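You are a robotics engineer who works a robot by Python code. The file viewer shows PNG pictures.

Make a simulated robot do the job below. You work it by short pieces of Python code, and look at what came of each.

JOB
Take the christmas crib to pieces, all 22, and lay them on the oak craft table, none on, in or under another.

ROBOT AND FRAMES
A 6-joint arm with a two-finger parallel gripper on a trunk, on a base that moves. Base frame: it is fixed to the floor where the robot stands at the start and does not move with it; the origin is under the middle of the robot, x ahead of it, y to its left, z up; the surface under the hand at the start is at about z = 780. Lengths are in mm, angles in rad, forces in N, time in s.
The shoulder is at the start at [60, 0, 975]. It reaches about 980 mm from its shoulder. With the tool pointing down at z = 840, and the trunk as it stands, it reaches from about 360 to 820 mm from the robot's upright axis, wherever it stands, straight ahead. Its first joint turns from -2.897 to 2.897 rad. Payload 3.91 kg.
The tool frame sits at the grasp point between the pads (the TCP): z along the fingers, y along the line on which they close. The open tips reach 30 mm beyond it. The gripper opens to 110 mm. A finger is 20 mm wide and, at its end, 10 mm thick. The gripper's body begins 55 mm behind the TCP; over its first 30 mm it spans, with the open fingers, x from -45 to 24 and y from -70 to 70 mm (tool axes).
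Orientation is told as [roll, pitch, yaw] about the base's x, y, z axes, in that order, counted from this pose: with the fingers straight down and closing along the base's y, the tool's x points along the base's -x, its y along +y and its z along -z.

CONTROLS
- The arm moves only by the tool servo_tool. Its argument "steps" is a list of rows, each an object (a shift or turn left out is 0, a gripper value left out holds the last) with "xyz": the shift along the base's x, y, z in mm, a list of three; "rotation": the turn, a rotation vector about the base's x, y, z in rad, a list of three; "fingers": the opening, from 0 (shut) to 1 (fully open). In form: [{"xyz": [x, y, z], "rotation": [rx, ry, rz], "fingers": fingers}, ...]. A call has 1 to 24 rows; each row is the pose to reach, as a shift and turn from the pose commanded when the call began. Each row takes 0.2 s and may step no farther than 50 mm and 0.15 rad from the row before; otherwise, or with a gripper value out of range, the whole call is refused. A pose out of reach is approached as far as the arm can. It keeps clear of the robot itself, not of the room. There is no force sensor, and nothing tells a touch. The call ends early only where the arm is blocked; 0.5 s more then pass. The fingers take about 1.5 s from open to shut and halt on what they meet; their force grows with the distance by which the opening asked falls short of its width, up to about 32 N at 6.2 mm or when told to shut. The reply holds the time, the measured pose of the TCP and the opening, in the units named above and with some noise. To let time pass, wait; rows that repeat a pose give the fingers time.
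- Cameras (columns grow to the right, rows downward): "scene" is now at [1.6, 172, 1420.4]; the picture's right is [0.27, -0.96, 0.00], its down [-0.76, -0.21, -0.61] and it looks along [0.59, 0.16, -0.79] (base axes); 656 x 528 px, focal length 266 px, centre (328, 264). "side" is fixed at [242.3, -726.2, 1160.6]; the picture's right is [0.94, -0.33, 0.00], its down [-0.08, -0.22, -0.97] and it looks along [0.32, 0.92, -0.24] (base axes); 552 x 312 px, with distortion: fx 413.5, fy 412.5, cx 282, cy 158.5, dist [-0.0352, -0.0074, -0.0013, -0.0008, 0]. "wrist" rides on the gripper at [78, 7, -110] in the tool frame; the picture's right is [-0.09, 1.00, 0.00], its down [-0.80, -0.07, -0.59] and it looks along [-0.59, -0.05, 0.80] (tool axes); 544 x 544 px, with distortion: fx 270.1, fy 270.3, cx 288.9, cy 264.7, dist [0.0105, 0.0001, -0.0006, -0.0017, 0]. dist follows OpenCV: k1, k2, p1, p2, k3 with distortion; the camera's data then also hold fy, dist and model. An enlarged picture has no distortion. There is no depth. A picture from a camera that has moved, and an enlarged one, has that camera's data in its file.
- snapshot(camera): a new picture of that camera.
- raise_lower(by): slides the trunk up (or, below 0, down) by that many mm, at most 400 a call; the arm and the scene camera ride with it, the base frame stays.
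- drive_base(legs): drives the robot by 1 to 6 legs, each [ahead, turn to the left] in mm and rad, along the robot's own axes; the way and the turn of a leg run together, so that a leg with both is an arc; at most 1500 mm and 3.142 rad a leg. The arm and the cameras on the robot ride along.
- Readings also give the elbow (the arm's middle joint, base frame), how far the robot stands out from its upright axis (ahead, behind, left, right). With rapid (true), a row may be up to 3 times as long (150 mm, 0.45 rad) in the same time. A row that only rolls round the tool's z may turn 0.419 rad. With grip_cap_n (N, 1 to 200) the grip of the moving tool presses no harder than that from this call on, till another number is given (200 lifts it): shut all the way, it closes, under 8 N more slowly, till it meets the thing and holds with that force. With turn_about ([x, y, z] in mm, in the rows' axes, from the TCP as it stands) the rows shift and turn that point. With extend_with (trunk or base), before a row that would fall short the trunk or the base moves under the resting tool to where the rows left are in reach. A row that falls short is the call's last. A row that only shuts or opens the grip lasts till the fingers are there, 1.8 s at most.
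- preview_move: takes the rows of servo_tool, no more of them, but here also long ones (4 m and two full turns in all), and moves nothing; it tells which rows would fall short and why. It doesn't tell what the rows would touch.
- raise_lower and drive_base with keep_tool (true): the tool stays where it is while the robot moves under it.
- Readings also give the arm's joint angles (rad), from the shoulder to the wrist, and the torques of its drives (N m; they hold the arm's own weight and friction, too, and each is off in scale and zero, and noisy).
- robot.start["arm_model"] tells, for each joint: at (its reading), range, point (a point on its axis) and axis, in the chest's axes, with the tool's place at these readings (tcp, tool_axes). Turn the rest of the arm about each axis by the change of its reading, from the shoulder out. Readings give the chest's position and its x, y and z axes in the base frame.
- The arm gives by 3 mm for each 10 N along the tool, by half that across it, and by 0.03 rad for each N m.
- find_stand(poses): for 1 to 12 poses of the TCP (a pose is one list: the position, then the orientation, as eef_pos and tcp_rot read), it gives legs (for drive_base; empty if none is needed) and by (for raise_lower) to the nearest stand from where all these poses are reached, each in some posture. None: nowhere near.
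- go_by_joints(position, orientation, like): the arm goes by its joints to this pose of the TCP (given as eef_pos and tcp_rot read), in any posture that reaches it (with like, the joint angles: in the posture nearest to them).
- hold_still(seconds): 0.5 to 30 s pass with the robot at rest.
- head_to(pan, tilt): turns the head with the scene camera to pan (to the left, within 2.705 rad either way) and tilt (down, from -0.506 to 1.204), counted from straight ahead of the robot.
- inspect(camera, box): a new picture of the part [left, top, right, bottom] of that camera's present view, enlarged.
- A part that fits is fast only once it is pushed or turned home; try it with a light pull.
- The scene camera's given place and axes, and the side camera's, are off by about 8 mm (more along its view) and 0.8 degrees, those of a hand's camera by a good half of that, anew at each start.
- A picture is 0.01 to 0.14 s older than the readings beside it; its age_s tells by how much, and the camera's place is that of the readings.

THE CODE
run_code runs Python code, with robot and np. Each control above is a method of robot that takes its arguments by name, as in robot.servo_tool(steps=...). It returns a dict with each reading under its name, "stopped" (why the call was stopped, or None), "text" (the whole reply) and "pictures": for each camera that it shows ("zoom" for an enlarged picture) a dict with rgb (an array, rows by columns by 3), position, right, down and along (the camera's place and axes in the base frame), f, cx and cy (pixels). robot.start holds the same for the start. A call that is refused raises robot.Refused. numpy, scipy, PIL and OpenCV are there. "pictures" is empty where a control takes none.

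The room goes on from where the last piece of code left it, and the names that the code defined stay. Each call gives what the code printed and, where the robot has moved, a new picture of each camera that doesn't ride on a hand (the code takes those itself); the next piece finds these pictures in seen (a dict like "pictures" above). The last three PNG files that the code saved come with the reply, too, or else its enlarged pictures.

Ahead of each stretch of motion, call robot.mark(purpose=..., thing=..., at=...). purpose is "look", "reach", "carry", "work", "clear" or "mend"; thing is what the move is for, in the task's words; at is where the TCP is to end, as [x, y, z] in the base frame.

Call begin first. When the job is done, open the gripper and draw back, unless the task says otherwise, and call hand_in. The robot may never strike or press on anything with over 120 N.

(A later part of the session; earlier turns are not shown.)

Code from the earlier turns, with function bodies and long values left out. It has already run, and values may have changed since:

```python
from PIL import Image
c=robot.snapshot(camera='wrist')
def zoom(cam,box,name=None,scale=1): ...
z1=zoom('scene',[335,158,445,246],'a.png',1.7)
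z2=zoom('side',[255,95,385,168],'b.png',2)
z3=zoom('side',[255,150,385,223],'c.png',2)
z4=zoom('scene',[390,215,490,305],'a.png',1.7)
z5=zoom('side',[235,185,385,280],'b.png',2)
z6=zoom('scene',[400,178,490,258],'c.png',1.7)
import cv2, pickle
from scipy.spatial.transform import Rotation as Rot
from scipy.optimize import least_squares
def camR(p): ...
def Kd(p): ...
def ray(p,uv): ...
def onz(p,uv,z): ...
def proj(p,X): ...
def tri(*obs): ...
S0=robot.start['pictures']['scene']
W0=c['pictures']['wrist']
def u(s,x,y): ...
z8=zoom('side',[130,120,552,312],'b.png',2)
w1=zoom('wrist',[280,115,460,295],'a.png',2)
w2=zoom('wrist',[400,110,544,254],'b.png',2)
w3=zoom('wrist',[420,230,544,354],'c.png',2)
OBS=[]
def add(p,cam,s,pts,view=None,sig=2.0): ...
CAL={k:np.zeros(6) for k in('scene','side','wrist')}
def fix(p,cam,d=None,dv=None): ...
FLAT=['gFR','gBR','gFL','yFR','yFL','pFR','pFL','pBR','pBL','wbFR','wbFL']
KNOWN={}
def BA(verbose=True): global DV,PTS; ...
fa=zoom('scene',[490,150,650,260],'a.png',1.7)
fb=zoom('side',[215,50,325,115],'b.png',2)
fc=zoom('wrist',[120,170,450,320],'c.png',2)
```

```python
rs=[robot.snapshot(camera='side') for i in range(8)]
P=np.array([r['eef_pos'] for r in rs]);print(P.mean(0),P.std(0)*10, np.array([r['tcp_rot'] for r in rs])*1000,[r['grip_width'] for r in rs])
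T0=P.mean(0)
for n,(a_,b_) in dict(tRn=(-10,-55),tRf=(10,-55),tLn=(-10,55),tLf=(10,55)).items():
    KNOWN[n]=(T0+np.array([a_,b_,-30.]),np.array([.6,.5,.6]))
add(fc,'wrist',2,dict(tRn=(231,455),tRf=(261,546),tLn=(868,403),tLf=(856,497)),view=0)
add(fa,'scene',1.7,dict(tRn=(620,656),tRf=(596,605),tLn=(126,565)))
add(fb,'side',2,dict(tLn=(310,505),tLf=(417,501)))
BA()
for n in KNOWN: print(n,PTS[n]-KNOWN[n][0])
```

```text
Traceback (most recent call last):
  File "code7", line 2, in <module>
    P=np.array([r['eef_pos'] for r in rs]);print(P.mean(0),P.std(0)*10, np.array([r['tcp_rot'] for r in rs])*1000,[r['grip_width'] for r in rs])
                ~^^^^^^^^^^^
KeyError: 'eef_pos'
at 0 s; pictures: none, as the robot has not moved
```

```python
print(rs[0].keys(),rs[0]['text'])
T0=np.array([428.8,-97.4,1116.0])
for n,(a_,b_) in dict(tRn=(-10,-55),tRf=(10,-55),tLn=(-10,55),tLf=(10,55)).items():
    KNOWN[n]=(T0+np.array([a_,b_,-30.]),np.array([.6,.5,.6]))
add(fc,'wrist',2,dict(tRn=(231,455),tRf=(261,546),tLn=(868,403),tLf=(856,497)),view=0)
add(fa,'scene',1.7,dict(tRn=(620,656),tRf=(596,605),tLn=(126,565)))
add(fb,'side',2,dict(tLn=(310,505),tLf=(417,501)))
BA()
for n in KNOWN: print(n,PTS[n]-KNOWN[n][0])
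print([robot.snapshot(camera='wrist')['pictures']['wrist']['position'] for i in range(4)])
```

```text
dict_keys(['stopped', 'text', 'taken', 'pictures']) taken
rms 0.55 plate z 810.0 +- 2.1
scene [ 3.3  8.  11. ] [-0.8 -4.5 10.1] sd [2.5 2.3 3.3] [3.4 3.8 3.2]
side [ 0.7 -0.7 -0.8] [  4.3  -0.8 -12.4] sd [2.6 1.6 4.2] [2.1 3.7 3.2]
wrist [0.7 3.2 2. ] [-5.9  3.2 -0.2] sd [0.7 0.8 0.9] [3.5 3.3 3.3]
bad wrRR wrist 0 [ 1.2 -3. ]
gFR [437.2 -90.2 809.8] [1.1 0.8 2.1]
yFR [558.9  79.8 810.1] [1.8 1.7 2.1]
wbFR [591.3 -79.2 810.1] [1.8 1.1 2.1]
wbFL [594.3 -22.3 810.1] [1.8 1.2 2.1]
wtFR [591.2 -78.9 843.5] [1.7 1.  2. ]
f1BL [468.2 -69.8 847.5] [1.1 0.8 1.8]
f1BR [467.8 -82.3 847.9] [1.1 0.8 1.8]
f1FR [454.7 -81.2 847.2] [1.1 0.8 1.8]
f1FL [455.1 -68.7 847. ] [1.1 0.8 1.8]
wrFR [598.7 -81.8 891.9] [1.6 1.  1.7]
wrFL [602.6 -20.5 890.3] [1.7 1.1 1.7]
wrRR [612.4 -82.7 903.5] [1.8 1.  1.6]
wrRL [616.3 -21.1 902.7] [1.8 1.1 1.6]
f2BL [471.9  -0.4 847.4] [1.3 1.  2. ]
f2BR [471.3 -13.1 847.7] [1.2 1.  2. ]
f3BL [473.4  24.2 846.9] [1.3 1.1 2. ]
f3BR [472.4  11.7 848. ] [1.3 1.1 2. ]
f4BL [477.   93.4 846.9] [1.3 1.5 1.8]
f4BR [476.1  80.8 847.9] [1.3 1.4 1.8]
gBR [ 702.2 -103.6  809.9] [2.6 1.4 2.1]
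wtFL [594.3 -22.4 842.6] [1.8 1.2 2. ]
f4FR [462.6  80.6 848.5] [1.2 1.5 1.9]
f4FL [463.5  93.5 847.7] [1.3 1.5 2. ]
pBR [561.6 147.1 810. ] [1.8 2.  2.1]
pFR [451.5 172.8 810. ] [1.5 2.1 2.1]
pFL [454.7 231.9 810. ] [1.6 2.6 2.1]
pBL [564.6 206.5 810. ] [1.9 2.4 2.1]
yFL [568.4 272.9 810. ] [2.1 2.9 2.1]
cTFR [602.1 157.9 999.5] [1.7 1.9 1.1]
cBFR [601.4 157.7 973.1] [1.8 1.9 1.2]
cBFL [603.4 191.1 972.3] [1.9 2.2 1.3]
cTBR [622.5 157.5 999.6] [1.9 2.1 1.3]
cTFL [603.6 191.7 999.3] [1.9 2.1 1.2]
star [ 613.1  167.  1049.9] [1.8 2.  1. ]
rFR [562.9  71.5 940.2] [1.5 1.4 1.3]
rFL [573.3 280.8 940.3] [2.  2.8 1.5]
rBR [697.1  64.9 943.2] [2.3 1.8 1.5]
gFL [458.2 315.3 810. ] [2.1 4.4 2.1]
tRn [ 419.1 -152.4 1086.5] [0.5 0.4 0.5]
tRf [ 438.4 -152.6 1085.9] [0.5 0.4 0.5]
tLn [ 419.3  -42.2 1086. ] [0.4 0.4 0.4]
tLf [ 438.4  -42.3 1085.7] [0.5 0.4 0.5]
tRn [ 0.3 -0.   0.5]
tRf [-0.4 -0.2 -0.1]
tLn [0.5 0.2 0. ]
tLf [-0.4  0.1 -0.3]
[array([ 350.3,  -89.3, 1228.2]), array([ 350.3,  -89.3, 1228.2]), array([ 350.3,  -89.3, 1228.2]), array([ 350.3,  -89.3, 1228.2])]
at 0 s; pictures: none, as the robot has not moved
```

```python
CMD=dict(p=T0.copy(),yaw=0.0,g=110.)
LOG=[]
def rows_for(wps,vmax=220.,acc=450.,wmax=1.2):
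    """wps: list of dict(p, yaw, g, r=corner radius, v=speed limit on the leg that ends here)"""
    Q=[np.r_[CMD['p'],CMD['yaw'],CMD['g']]];V=[];RR=[0]
    for w in wps:
        q=Q[-1].copy()
        if 'p' in w:q[:3]=w['p']
        if 'yaw' in w:q[3]=w['yaw']
        if 'g' in w:q[4]=w['g']
        Q.append(q);V.append(w.get('v',vmax));RR.append(w.get('r',0))
    L=[max(np.linalg.norm(Q[i+1][:3]-Q[i][:3]),1e-3) for i in range(len(V))]
    pts=[Q[0]];vs=[V[0]]
    def line(a,b,v):
        n=max(2,int(np.linalg.norm(b[:3]-a[:3])/.5),int(abs(b[3]-a[3])/.005))
        for t in np.linspace(0,1,n+1)[1:]: pts.append(a+(b-a)*t);vs.append(v)
    cur=Q[0]
    for i in range(len(V)):
        if i<len(V)-1 and RR[i+1]>0:
            r1=min(RR[i+1],L[i]*(0.5 if RR[i]>0 else .98));r2=min(RR[i+1]*1.0,L[i+1]*(0.5 if RR[i+2]>0 else .98))
            a=Q[i+1]+(Q[i]-Q[i+1])*r1/L[i];b=Q[i+1]+(Q[i+2]-Q[i+1])*r2/L[i+1]
            line(cur,a,V[i])
            for t in np.linspace(0,1,80)[1:]:
                pts.append((1-t)**2*a+2*t*(1-t)*Q[i+1]+t*t*b);vs.append(min(V[i]+(V[i+1]-V[i])*t,170))
            cur=b
        else:
            line(cur,Q[i+1],V[i]);cur=Q[i+1]
    pts=np.array(pts);vs=np.array(vs,float)
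    d=np.diff(pts,axis=0);ds=np.maximum(np.linalg.norm(d[:,:3],axis=1),np.abs(d[:,3])*vmax/0.7)+1e-9
    vs[0]=vs[-1]=8.
    for i in range(1,len(vs)): vs[i]=min(vs[i],np.sqrt(vs[i-1]**2+2*acc*ds[i-1]))
    for i in range(len(vs)-2,-1,-1): vs[i]=min(vs[i],np.sqrt(vs[i+1]**2+2*acc*ds[i]))
    t=np.r_[0,np.cumsum(ds/((vs[1:]+vs[:-1])/2))]
    n=max(1,int(np.ceil(t[-1]/.2)))
    ts=np.linspace(0,t[-1],n+1)[1:]
    return np.array([np.interp(ts,t,pts[:,k]) for k in range(5)]).T
def send(R,**kw):
    global LAST
    for i in range(0,len(R),24):
        ch=R[i:i+24]
        steps=[dict(xyz=[float(v) for v in q[:3]-CMD['p']],rotation=[0.,0.,float(q[3]-CMD['yaw'])],fingers=float(np.clip(q[4]/110,0,1))) for q in ch]
        r=robot.servo_tool(steps=steps,**kw);LAST=r
        CMD.update(p=ch[-1][:3].copy(),yaw=float(ch[-1][3]),g=float(ch[-1][4]))
        e=np.array(r['eef_pos'])-CMD['p'];LOG.append((CMD['p'].copy(),CMD['yaw'],r['eef_pos'],r['tcp_rot']))
        print('t',r['time_s'],'rows',len(ch),'cmd',CMD['p'],'err',e,'rot',np.round(np.array(r['tcp_rot'])-[0,0,CMD['yaw']],3)*1000,'grip',r['grip_width'],'tq',r['joint torques'],'chest',r['chest position'][2])
        if r['stopped']: print('STOPPED',r['stopped'],r['text']);raise RuntimeError('stopped')
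    return r
def move(wps,**kw): return send(rows_for(wps),**kw)
def grip(g,**kw): return send(np.array([np.r_[CMD['p'],CMD['yaw'],g]]),**kw)
def mark(purpose,thing,at): robot.mark(purpose=purpose,thing=thing,at=[round(float(v),1) for v in at])
def wsnap(name=None,s=2):
    p=robot.snapshot(camera='wrist')['pictures']['wrist']
    if name: Image.fromarray(p['rgb']).resize((544*s,544*s),Image.LANCZOS).save(name)
    return p
PSI=-0.0517;Y90=PSI+np.pi/2
tgt=np.array([613,174.6,1100.])
print(rows_for([dict(p=tgt,yaw=Y90,g=40)]))
mark('reach','star of the christmas crib',[613,174.6,1032])
r=move([dict(p=tgt,yaw=Y90,g=40)])
print(r['text'])
W1=wsnap('a.png')
```

```text
[[ 432.4  -92.  1115.7    0.   108.6]
 [ 442.2  -77.7 1114.8    0.1  104.9]
 [ 457.3  -55.4 1113.5    0.2   99.2]
 [ 473.2  -31.9 1112.1    0.4   93.1]
 [ 489.1   -8.4 1110.8    0.5   87.1]
 [ 505.    15.1 1109.4    0.6   81. ]
 [ 520.9   38.6 1108.     0.8   75. ]
 [ 536.8   62.1 1106.6    0.9   69. ]
 [ 552.7   85.6 1105.2    1.    62.9]
 [ 568.6  109.1 1103.9    1.2   56.9]
 [ 584.5  132.6 1102.5    1.3   50.8]
 [ 599.6  154.9 1101.2    1.4   45.1]
 [ 609.4  169.2 1100.3    1.5   41.4]
 [ 613.   174.6 1100.     1.5   40. ]]
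t 3.7 rows 14 cmd [ 613.   174.6 1100. ] err [1.1 1.1 0.1] rot [ 1.  0. -2.] grip 40.3 tq [0.04, -18.77, 0.43, -8.51, 0.05, 0.05, 0.0] chest 975.2
time_s: 3.7
eef_pos: [614.1, 175.7, 1100.1]
tcp_rot: [0.001, 0.0, 1.517]
grip_width: 40.3
joint angles: [-0.309, 0.452, 0.0, 1.253, 0.0, 1.435, -1.21]
joint torques: [0.04, -18.77, 0.43, -8.51, 0.05, 0.05, 0.0]
elbow: [257.8, 63.7, 1318.3]
joints allow a turn about the tool's z of: [4.189, -1.745]
trunk travel left (down, up): [-400.0, 210.0]
robot x, y, heading: [-0.1, 1.9, -0.003]
stands out: [671.0, 260.0, 263.0, 263.0]
chest position: [0.9, -0.1, 975.2]
chest axes: [[1.0, 0.0, -0.0002], [0.0, 1.0, 0.0], [0.0002, 0.0, 1.0]]
head pan, tilt: [0.274, 0.916]
at 4 s; pictures: scene, side, a.png
```

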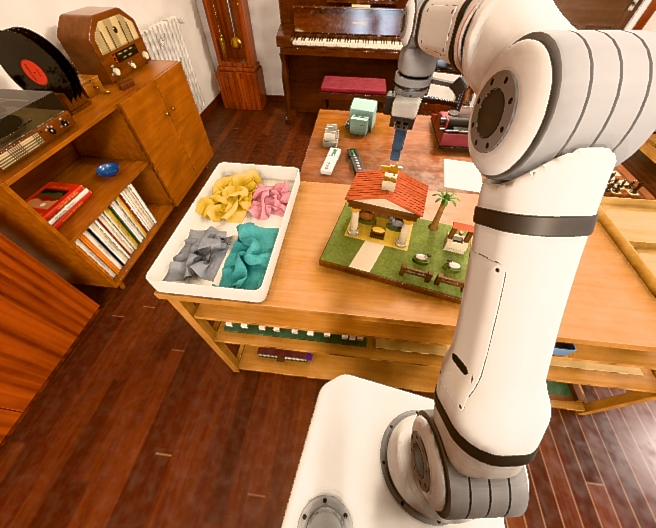

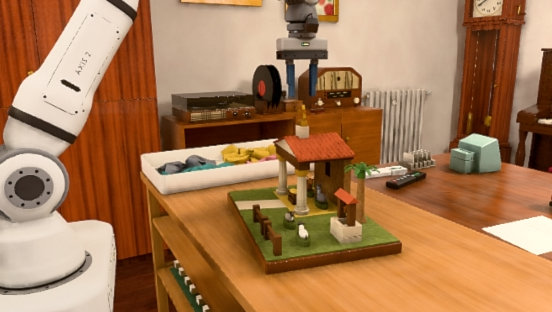

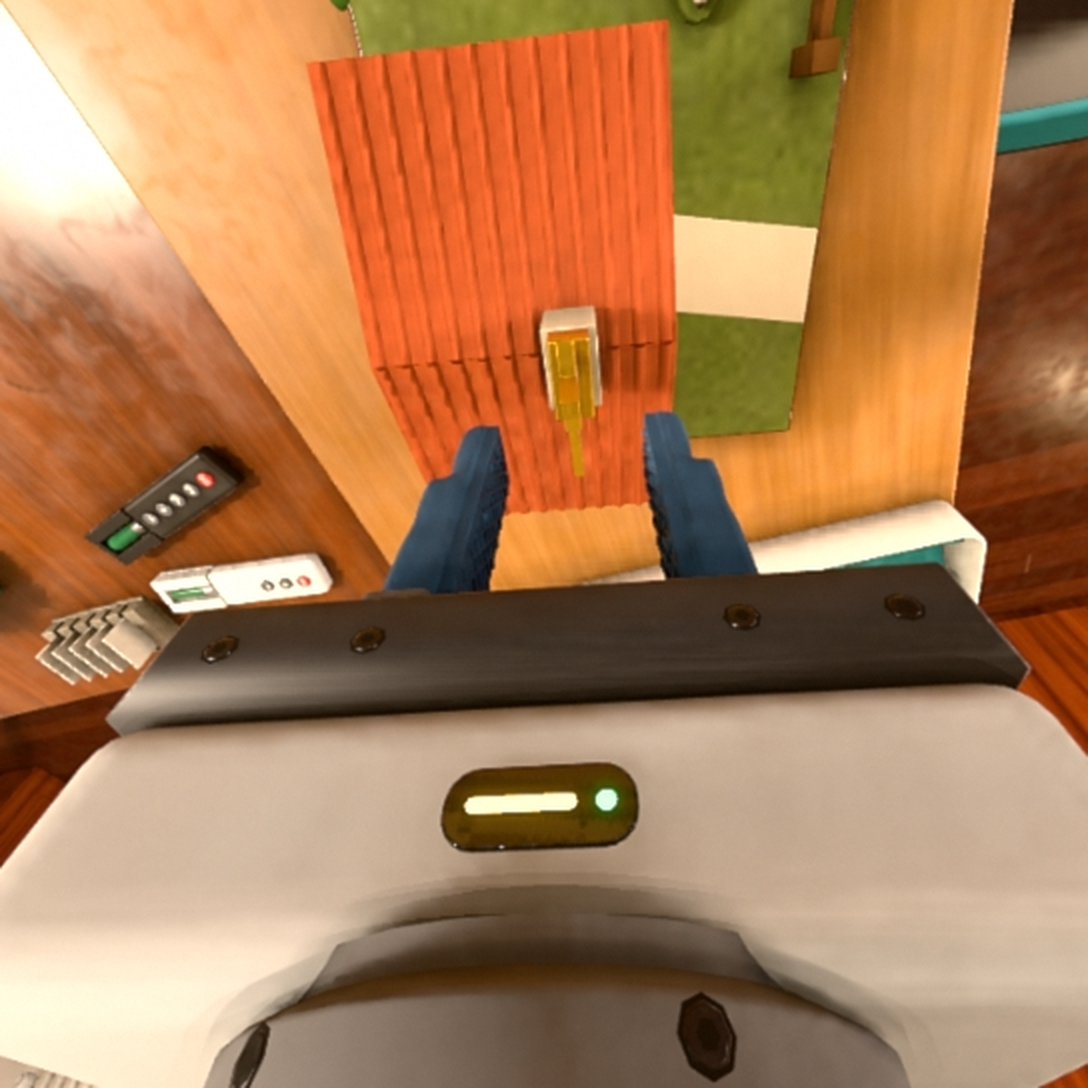

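```python
v1a=zoom('wrist',[230,135,350,255],'a.png',2)
v1b=zoom('wrist',[310,0,450,230],'b.png',2)
v1c=zoom('side',[260,55,370,140],'c.png',2)
print(W1['position'],v1a['position'],v1b['position'])
```

```text
[ 603.3   98.9 1210.5] [ 603.3   98.9 1210.5] [ 603.3   98.9 1210.5]
at 4 s; pictures: a.png, b.png, c.png
```

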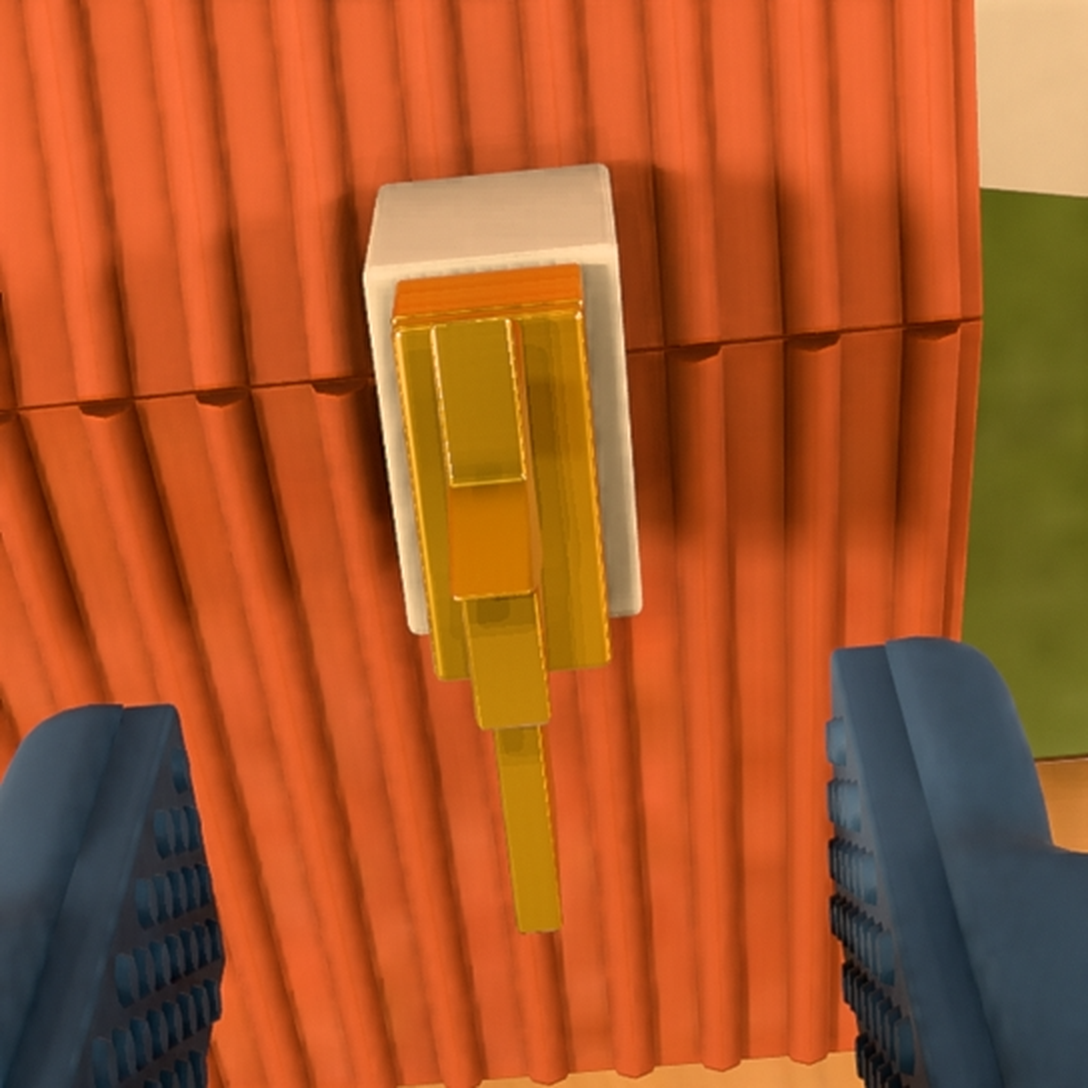

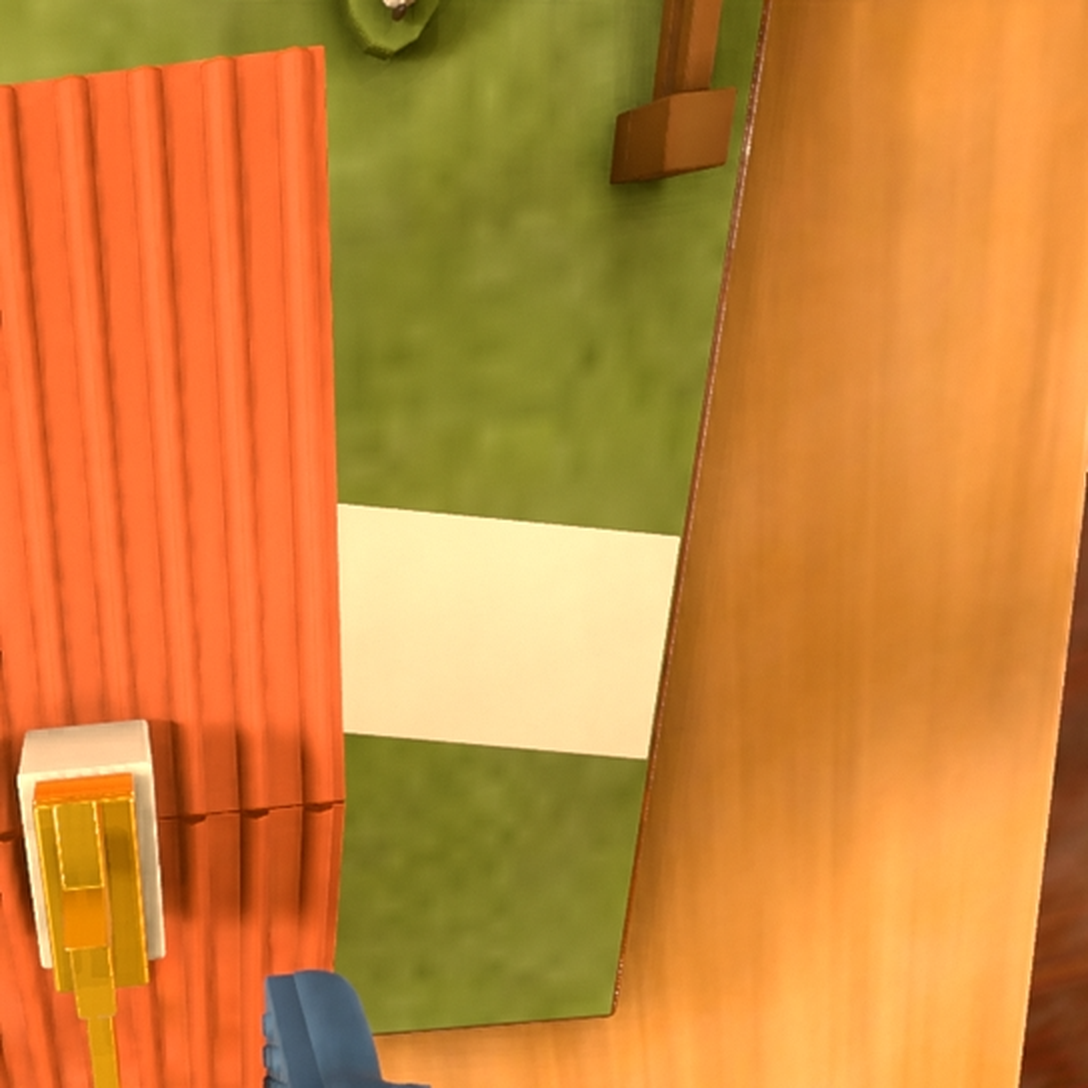

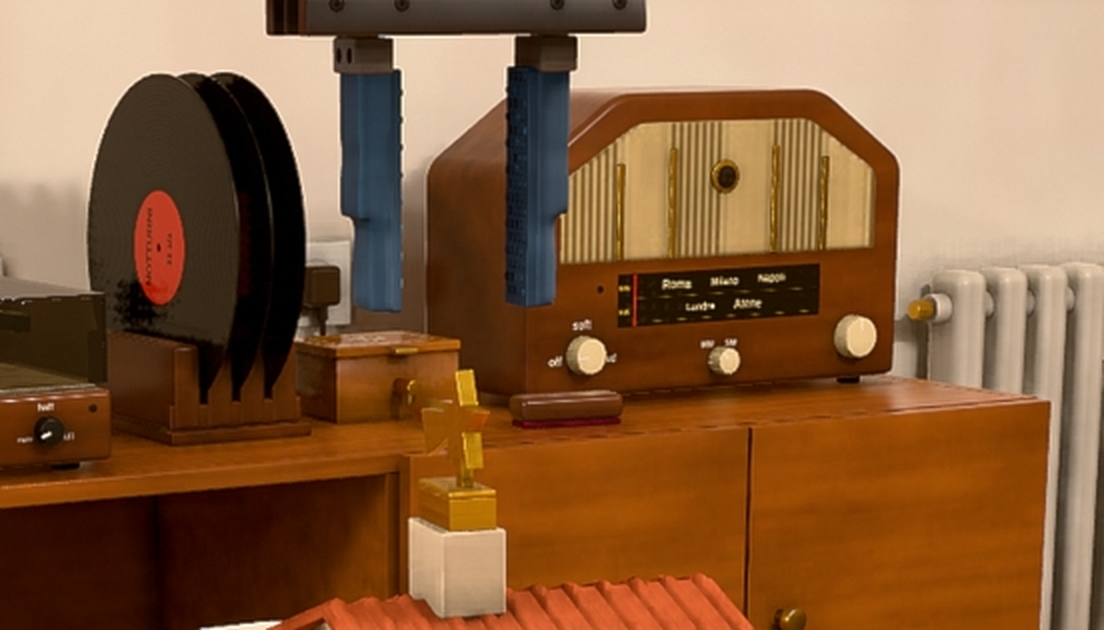

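```python
add(v1a,'wrist',2,dict(cTFR=(614,243),cTBR=(363,269),cTFL=(641,612),cTBL=(409,634),cBFR=(607,165),star=(495,596)),view=1,sig=3)
add(v1b,'wrist',2,dict(pFR=(679,537),pFL=(647,759),gFL=(611,1014),f4FR=(736,88),f4FL=(725,163),f4BL=(663,174),f4BR=(668,97),rFR=(324,46)),view=1)
add(W1,'wrist',2,dict(rBR=(307,63)),view=1)
def toolR(rot): return Rot.from_euler('xyz',rot).as_matrix()@np.diag([-1.,1,-1])
def tool2base(r,X): return np.array(r['eef_pos'])+toolR(r['tcp_rot'])@np.array(X,float)
KNOWN['t1a']=(tool2base(LAST,[9.6,20.15,30]),np.array([.5,.6,.6]));KNOWN['t1b']=(tool2base(LAST,[9.6,-20.15,30]),np.array([.5,.6,.6]))
add(v1c,'side',2,dict(t1a=(401,309),t1b=(525,305)))
add(v1a,'wrist',2,dict(t1a=(834,650),t1b=(176,707)),view=1,sig=3)
BA()
print(DV)
for n in KNOWN: print(n,PTS[n]-KNOWN[n][0])
def T(*obs): return tri(*[(fix(p,cam),u(s,*xy)) for p,cam,s,xy in obs])
def Z(p,cam,s,xy,z): return onz(fix(p,cam),u(s,*xy),z)
print('gold top FR',T((v1a,'wrist',2,(583,312)),(z2,'side',2,(392,232)),(z1,'scene',1.7,(624,206))))
print('gold top BR',T((v1a,'wrist',2,(392,329)),(z2,'side',2,(445,227))))
print('plate bottom FR',T((z4,'scene',1.7,(829,893)),(z5,'side',2,(259,590))))
print('plate bottom BR',Z(z8,'side',2,(702,449),780),'FR',Z(z5,'side',2,(259,590),780))
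```

```text
rms 0.61 plate z 807.1 +- 0.9
scene [0.6 9.1 6.6] [-2.2 -2.9  9.3] sd [1.9 1.5 1.1] [2.  2.7 1.9]
side [ 0.1  0.6 -7.4] [  3.8  -2.4 -11.1] sd [1.6 1.3 2.2] [1.5 1.9 1.8]
wrist [0.9 3.2 0.3] [-4.9  1.3 -2.7] sd [0.5 0.5 0.7] [1.7 2.  2. ]
bad wrRR wrist 0 [ 1.4 -3. ]
gFR [438.  -89.6 806.8] [0.7 0.6 1. ]
yFR [561.1  82.  807.1] [0.9 0.7 1. ]
wbFR [593.7 -78.6 807.2] [0.9 0.7 1. ]
wbFL [596.7 -21.2 807.1] [0.9 0.7 1. ]
wtFR [593.6 -78.3 840.9] [0.9 0.6 1. ]
f1BL [469.3 -69.1 844.8] [0.6 0.6 1. ]
f1BR [468.8 -81.7 845.2] [0.7 0.6 0.9]
f1FR [455.5 -80.6 844.5] [0.6 0.6 1. ]
f1FL [456.  -68.  844.3] [0.6 0.6 1. ]
wrFR [601.  -81.4 889.8] [0.8 0.6 0.9]
wrFL [605.  -19.4 888.3] [0.8 0.6 0.9]
wrRR [614.8 -82.2 901.6] [0.9 0.7 0.9]
wrRL [618.8 -20.1 900.7] [0.9 0.6 0.9]
f2BL [473.    0.9 844.8] [0.8 0.5 1.3]
f2BR [472.4 -11.9 845.1] [0.8 0.5 1.3]
f3BL [474.6  25.8 844.3] [0.7 0.5 1.2]
f3BR [473.6  13.2 845.5] [0.7 0.5 1.2]
f4BL [478.3  95.8 844.3] [0.5 0.5 0.9]
f4BR [477.8  83.3 844.6] [0.5 0.5 0.9]
gBR [ 705.8 -103.4  807. ] [1.4 1.  1. ]
wtFL [596.7 -21.3 840.1] [0.9 0.8 1.1]
f4FR [464.2  83.6 844.5] [0.5 0.5 1. ]
f4FL [464.9  96.1 844.7] [0.5 0.5 0.9]
pBR [564.  150.  807.1] [0.7 0.7 1. ]
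pFR [452.6 175.8 807.1] [0.6 0.6 1. ]
pFL [455.9 235.5 807.1] [0.6 0.8 1. ]
pBL [567.1 210.1 807. ] [0.8 0.8 1. ]
yFL [571.  277.3 807.1] [0.8 0.9 1. ]
cTFR [604.1 160.6 999. ] [0.5 0.5 0.6]
cBFR [603.9 160.8 971.9] [0.5 0.5 0.7]
cBFL [605.9 194.1 971.3] [0.9 0.8 0.9]
cTBR [625.2 159.8 999. ] [0.5 0.5 0.7]
cTFL [605.6 194.2 998.5] [0.5 0.6 0.7]
star [ 614.9  169.3 1049.8] [0.4 0.5 0.6]
rFR [564.3  73.8 938.9] [0.5 0.5 0.7]
rFL [575.7 284.9 938.8] [0.9 0.9 0.9]
rBR [700.3  66.8 941.9] [0.8 0.7 0.8]
gFL [459.7 319.7 807.1] [0.9 1.1 1. ]
tRn [ 418.9 -152.6 1086.4] [0.4 0.4 0.5]
tRf [ 438.3 -152.7 1085.8] [0.5 0.4 0.5]
tLn [ 419.2  -41.7 1085.9] [0.4 0.4 0.4]
tLf [ 438.4  -41.9 1085.6] [0.4 0.4 0.4]
t1a [ 593.   167.3 1070.2] [0.4 0.4 0.5]
t1b [ 634.3  165.1 1070.2] [0.4 0.4 0.5]
{0: array([ 0.3, -0.2, -0.4,  0. ,  0. ,  0. ]), 1: array([-0.2, -0.2,  0.5,  0. , -0. , -0. ])}
tRn [ 0.1 -0.2  0.4]
tRf [-0.5 -0.3 -0.2]
tLn [ 0.4  0.7 -0.1]
tLf [-0.4  0.5 -0.4]
t1a [-0.4  0.1  0.1]
t1b [0.6 0.1 0.1]
gold top FR (array([ 607.3,  162.4, 1011.1]), [0.3, 0.3, 0.2])
gold top BR (array([ 622.9,  161.5, 1011.6]), [0.2, 0.2])
plate bottom FR (array([435.1, -94.5, 783.6]), [2.5, 2.5])
plate bottom BR [ 712.4 -107.5  780. ] FR [434.2 -91.  780. ]
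at 4 s; pictures: none, as the robot has not moved
```

```python
def zat(p,cam,s,xy,P):
    o,v=ray(fix(p,cam),u(s,*xy));t=np.dot(np.array(P[:2])-o[:2],v[:2])/np.dot(v[:2],v[:2]);X=o+v*t
    return X[2].round(1),np.linalg.norm(X[:2]-P[:2]).round(1)
cn,e=T((z4,'scene',1.7,(848,862)),(z5,'side',2,(261,520)),(w1,'wrist',2,(78,127)));print(cn,e)
print(zat(z5,'side',2,(260,590),cn),zat(z4,'scene',1.7,(829,893),cn))
def ortho(p,cam,z=780,name='a.png',xr=(250,1000),yr=(-650,650),s=1.0,boxes=()):
    q=fix(p,cam)
    xs=np.arange(xr[1],xr[0],-1/s);ys=np.arange(yr[1],yr[0],-1/s)
    X=np.stack([*np.meshgrid(xs,ys,indexing='ij'),np.full((len(xs),len(ys)),z)],-1).reshape(-1,3)
    Xc=(X-q['position'])@camR(q).T;K,d=Kd(q)
    x=Xc[:,0]/Xc[:,2];y=Xc[:,1]/Xc[:,2];r2=x*x+y*y;k=1+d[0]*r2+d[1]*r2*r2
    xd=x*k+2*d[2]*x*y+d[3]*(r2+2*x*x);yd=y*k+d[2]*(r2+2*y*y)+2*d[3]*x*y
    mx=(K[0,0]*xd+K[0,2]).reshape(len(xs),-1).astype('f4');my=(K[1,1]*yd+K[1,2]).reshape(len(xs),-1).astype('f4')
    im=cv2.remap(p['rgb'],mx,my,cv2.INTER_CUBIC)
    def px(x,y): return int((yr[1]-y)*s),int((xr[1]-x)*s)
    for x in range(int(np.ceil(xr[0]/100))*100,xr[1],100): cv2.line(im,px(x,yr[0]),px(x,yr[1]),(0,0,255),1);cv2.putText(im,str(x),px(x+3,yr[1]-3),0,.5,(255,255,255),1)
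    for y in range(int(np.ceil(yr[0]/100))*100,yr[1],100): cv2.line(im,px(xr[0],y),px(xr[1],y),(0,0,255),1);cv2.putText(im,str(y),px(xr[0]+5,y-3),0,.5,(255,255,255),1)
    cv2.circle(im,px(60,0),int(750*s),(0,255,0),1)
    for n,(x,y,a,b) in boxes:
        cv2.rectangle(im,px(x+a/2,y+b/2),px(x-a/2,y-b/2),(0,0,0),1);cv2.putText(im,n,px(x-3,y+b/2),0,.4,(0,0,0),1)
    Image.fromarray(im).save(name)
PL=dict(star=(470,400,16,55),roof=(640,-370,137,212),beam=(745,-225,24,180),wall=(690,-180,18,170))
ortho(S0,'scene',boxes=PL.items())
print(robot.preview_move(steps=[dict(xyz=[float(v) for v in np.array([640,-370,860])-CMD['p']]),dict(xyz=[float(v) for v in np.array([780,-160,812])-CMD['p']]),dict(xyz=[float(v) for v in np.array([680,420,812])-CMD['p']]),dict(xyz=[float(v) for v in np.array([385,150,812])-CMD['p']])])['text'])
```

```text
[435.2 -91.2 801.9] [1.1, 0.7, 1.1]
(np.float64(779.9), np.float64(0.8)) (np.float64(788.9), np.float64(1.7))
every row is in reach
at 4 s; pictures: scene, side, a.png
```

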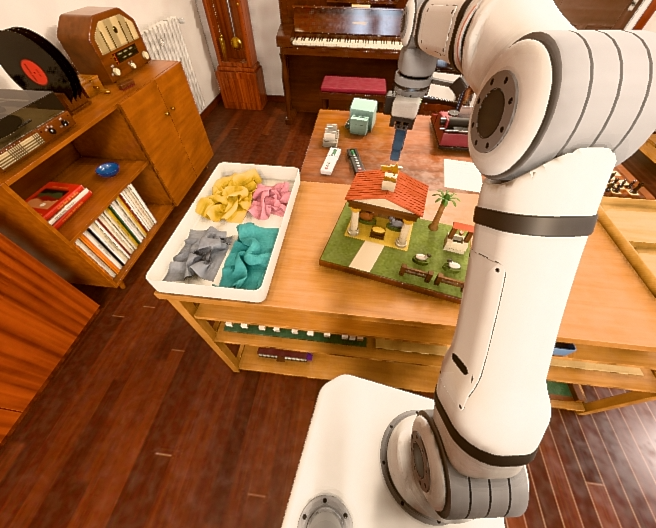

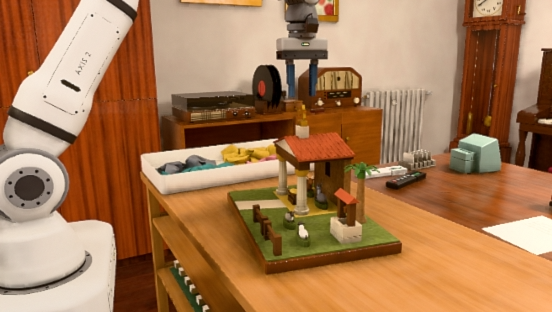

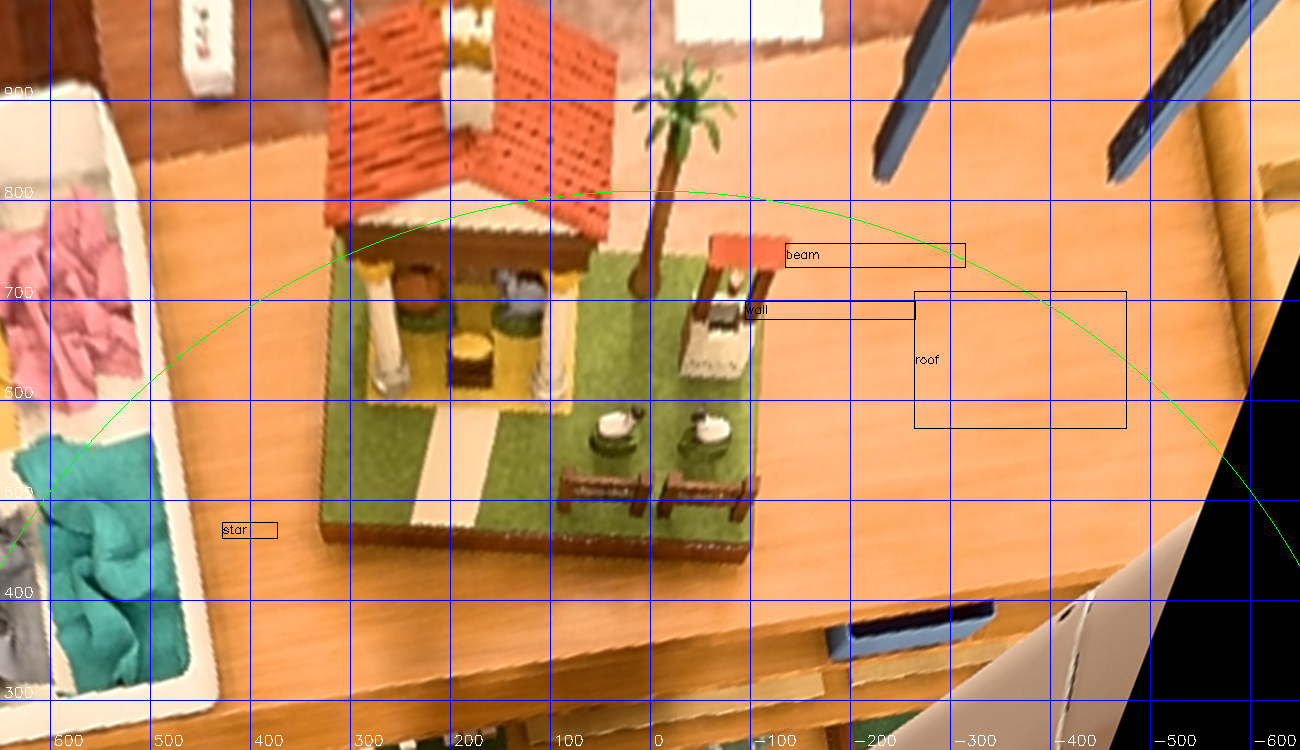

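```python
OFF=np.array([0.9,0.9,0.1])
def W(p): return np.array(p,float)-OFF
g=np.array([615.9,177,1031.5])
move([dict(p=W(g),g=32,v=120)])
grip(0)
mark('work','pull the star off its pegs',g+[0,0,28])
move([dict(p=W(g+[0,0,28]),v=45)])
_=zoom('side',[260,70,370,155],'a.png',2);_=zoom('wrist',[200,150,380,330],'b.png',1.5)
```

```text
t 5.1 rows 5 cmd [ 615.   176.1 1031.4] err [ 0.8  1.8 -0.7] rot [ 3.  0. -2.] grip 32.5 tq [0.29, -20.01, 0.12, -7.84, -0.02, -0.03, -0.01] chest 975.3
t 5.9 rows 1 cmd [ 615.   176.1 1031.4] err [ 1.   1.5 -0.8] rot [ 1.  0. -2.] grip 21.5 tq [-0.28, -19.36, 0.27, -8.15, 0.01, 0.08, 0.04] chest 975.3
t 7.2 rows 4 cmd [ 615.   176.1 1059.4] err [-0.8 -0.4  1.4] rot [ 3.  0. -2.] grip 15.2 tq [-0.11, -19.17, 0.33, -8.44, 0.04, 0.13, -0.02] chest 975.2
at 7 s; pictures: scene, side, a.png, b.png
```

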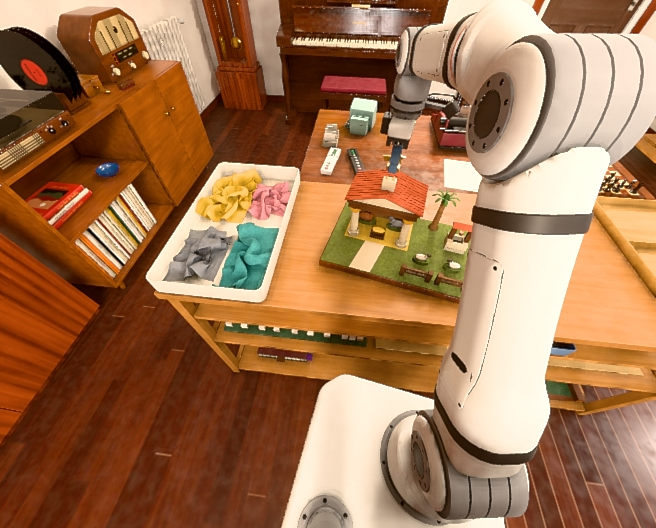

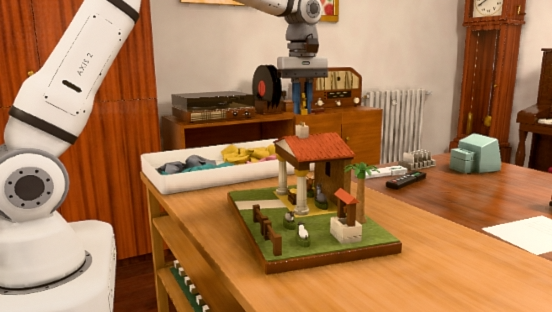

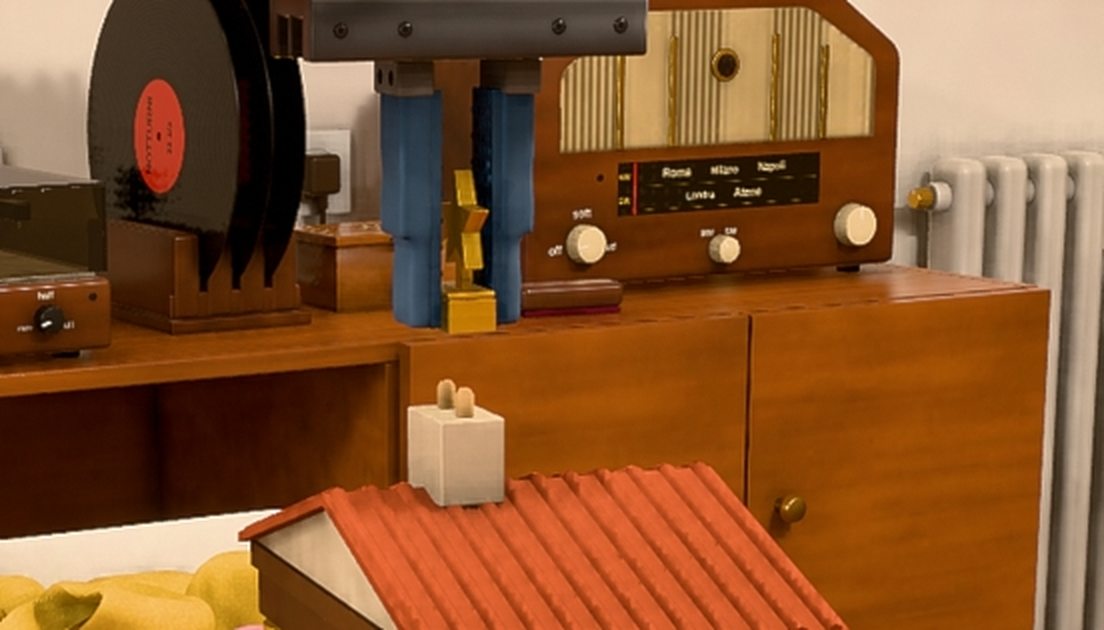

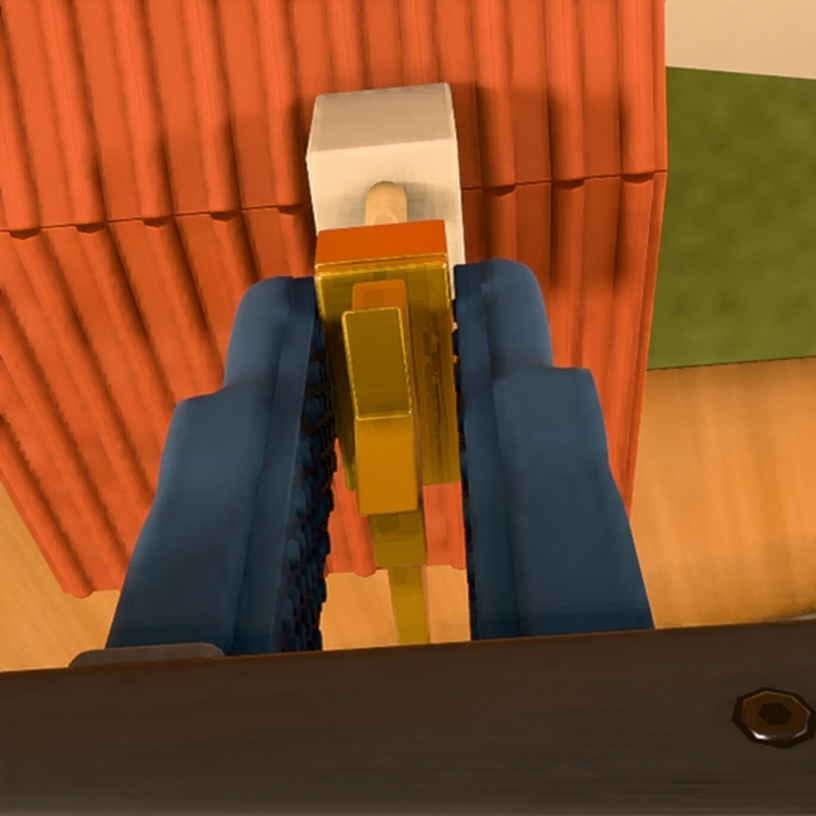

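```python
sa=zoom('side',[260,70,370,155]);wa=zoom('wrist',[200,150,380,330])
X,e=T((sa,'side',2,(447,335)),(wa,'wrist',1.5,(444,220)));print(X,e,LAST['eef_pos'])
h=LAST['eef_pos'][2]-X[2];print('tcp above bottom',h)
h=float(np.clip(h,31.5,32.8))
OFF=np.array([0.7,1.2,-0.7])
P=np.array([410,372,780+h-0.5])
mark('carry','star',P)
move([dict(p=W([520,300,1059]),r=80),dict(p=W([P[0],P[1],960]),r=70),dict(p=W(P+[0,0,15])),dict(p=W(P),v=40)])
_=zoom('side',[150,120,300,205],'a.png',2);_=zoom('wrist',[200,150,380,330],'b.png',1.5)
```

```text
[ 606.   162.1 1026.7] [0.1, 0.1] [614.2, 175.7, 1060.8]
tcp above bottom 34.067469651527745
t 10.9 rows 16 cmd [409.3 370.8 813. ] err [0.9 0.7 0.6] rot [ 1.  0. -2.] grip 15.2 tq [-0.14, -18.87, 0.37, -5.74, 0.03, -0.03, 0.02] chest 975.3
at 11 s; pictures: scene, side, a.png, b.png
```

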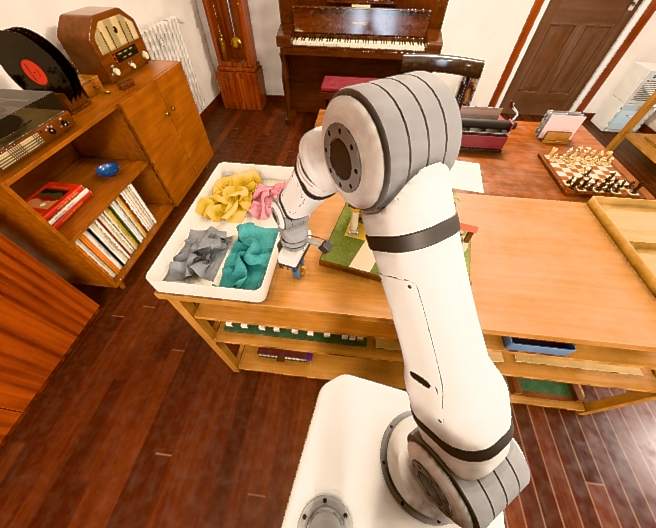

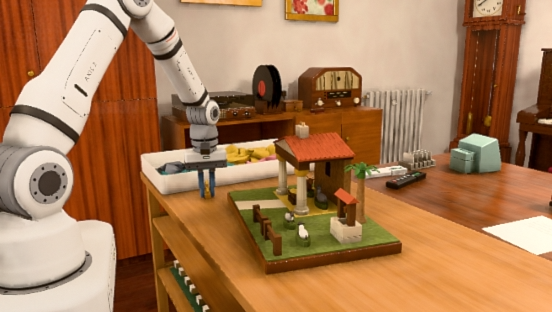

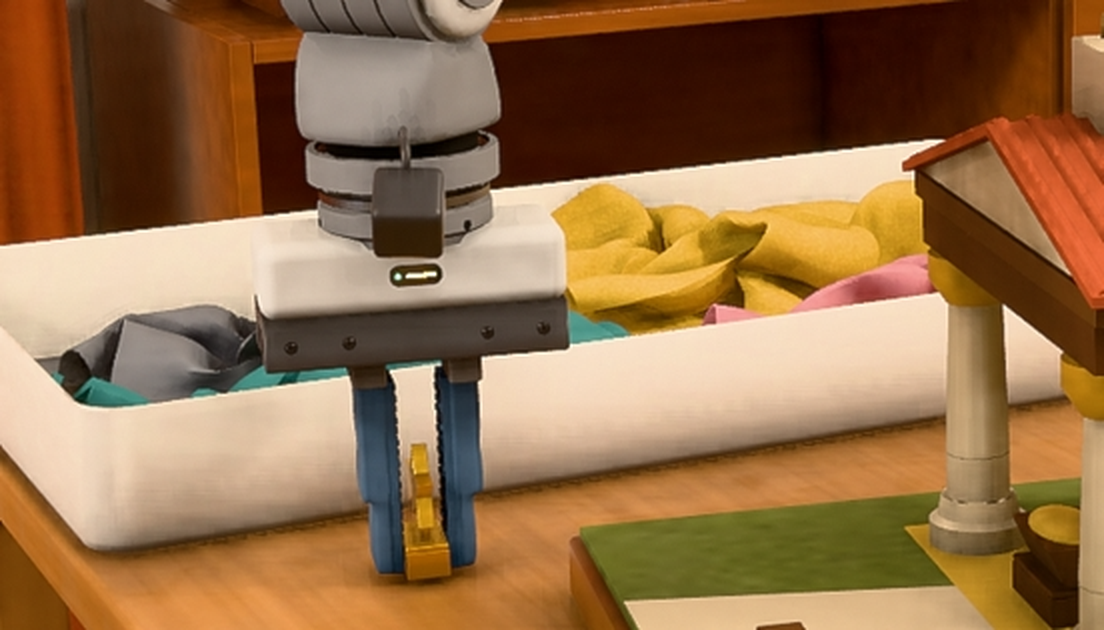

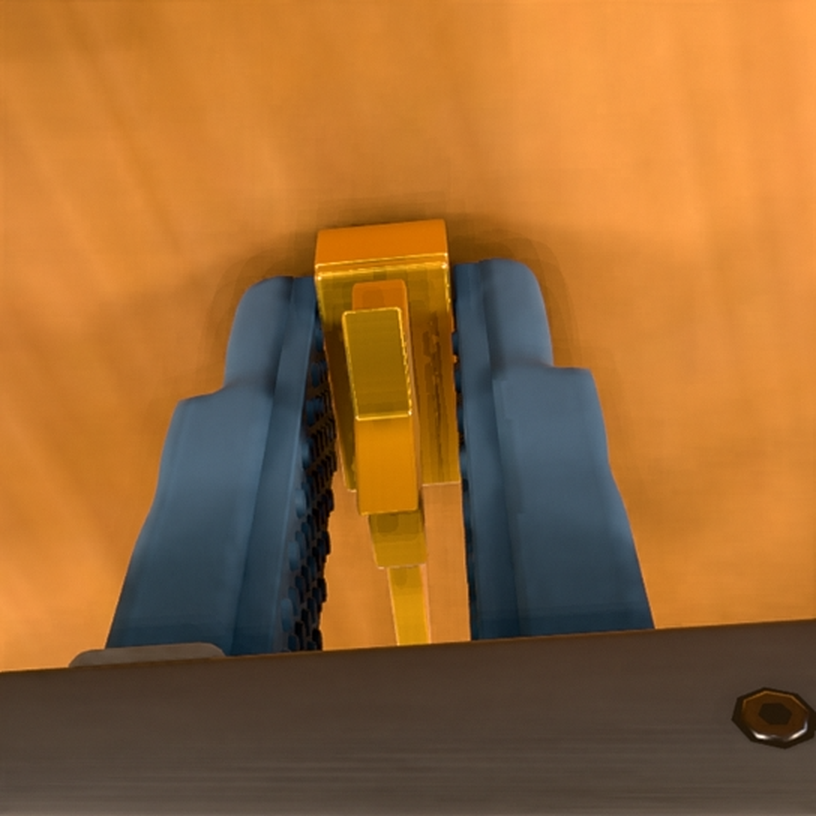

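```python
mark('clear','star',[410,372,890])
grip(34)
g=np.array([615.4,177,1012.])
mark('reach','roof, by its white block',g)
move([dict(p=W([410,372,960]),r=70),dict(p=W([530,280,1075]),r=70),dict(p=W([g[0],g[1],1075]),r=25,g=40),dict(p=W([g[0],g[1],1050]),v=100)])
wa=zoom('wrist',[200,130,380,310],'b.png',2);sa=zoom('side',[265,105,365,162],'a.png',2)
```

```text
t 11.4 rows 1 cmd [409.3 370.8 813. ] err [0.9 0.7 0.2] rot [ 1.  0. -2.] grip 34.5 tq [-0.35, -19.26, 0.2, -5.76, 0.05, 0.1, 0.0] chest 975.2
t 15.2 rows 16 cmd [ 614.7  175.8 1050.7] err [0.5 1.  0.9] rot [-4. -3. -1.] grip 42.6 tq [-0.53, -20.03, 0.09, -7.74, -0.06, -0.03, 0.06] chest 975.2
at 15 s; pictures: scene, side, b.png, a.png
```

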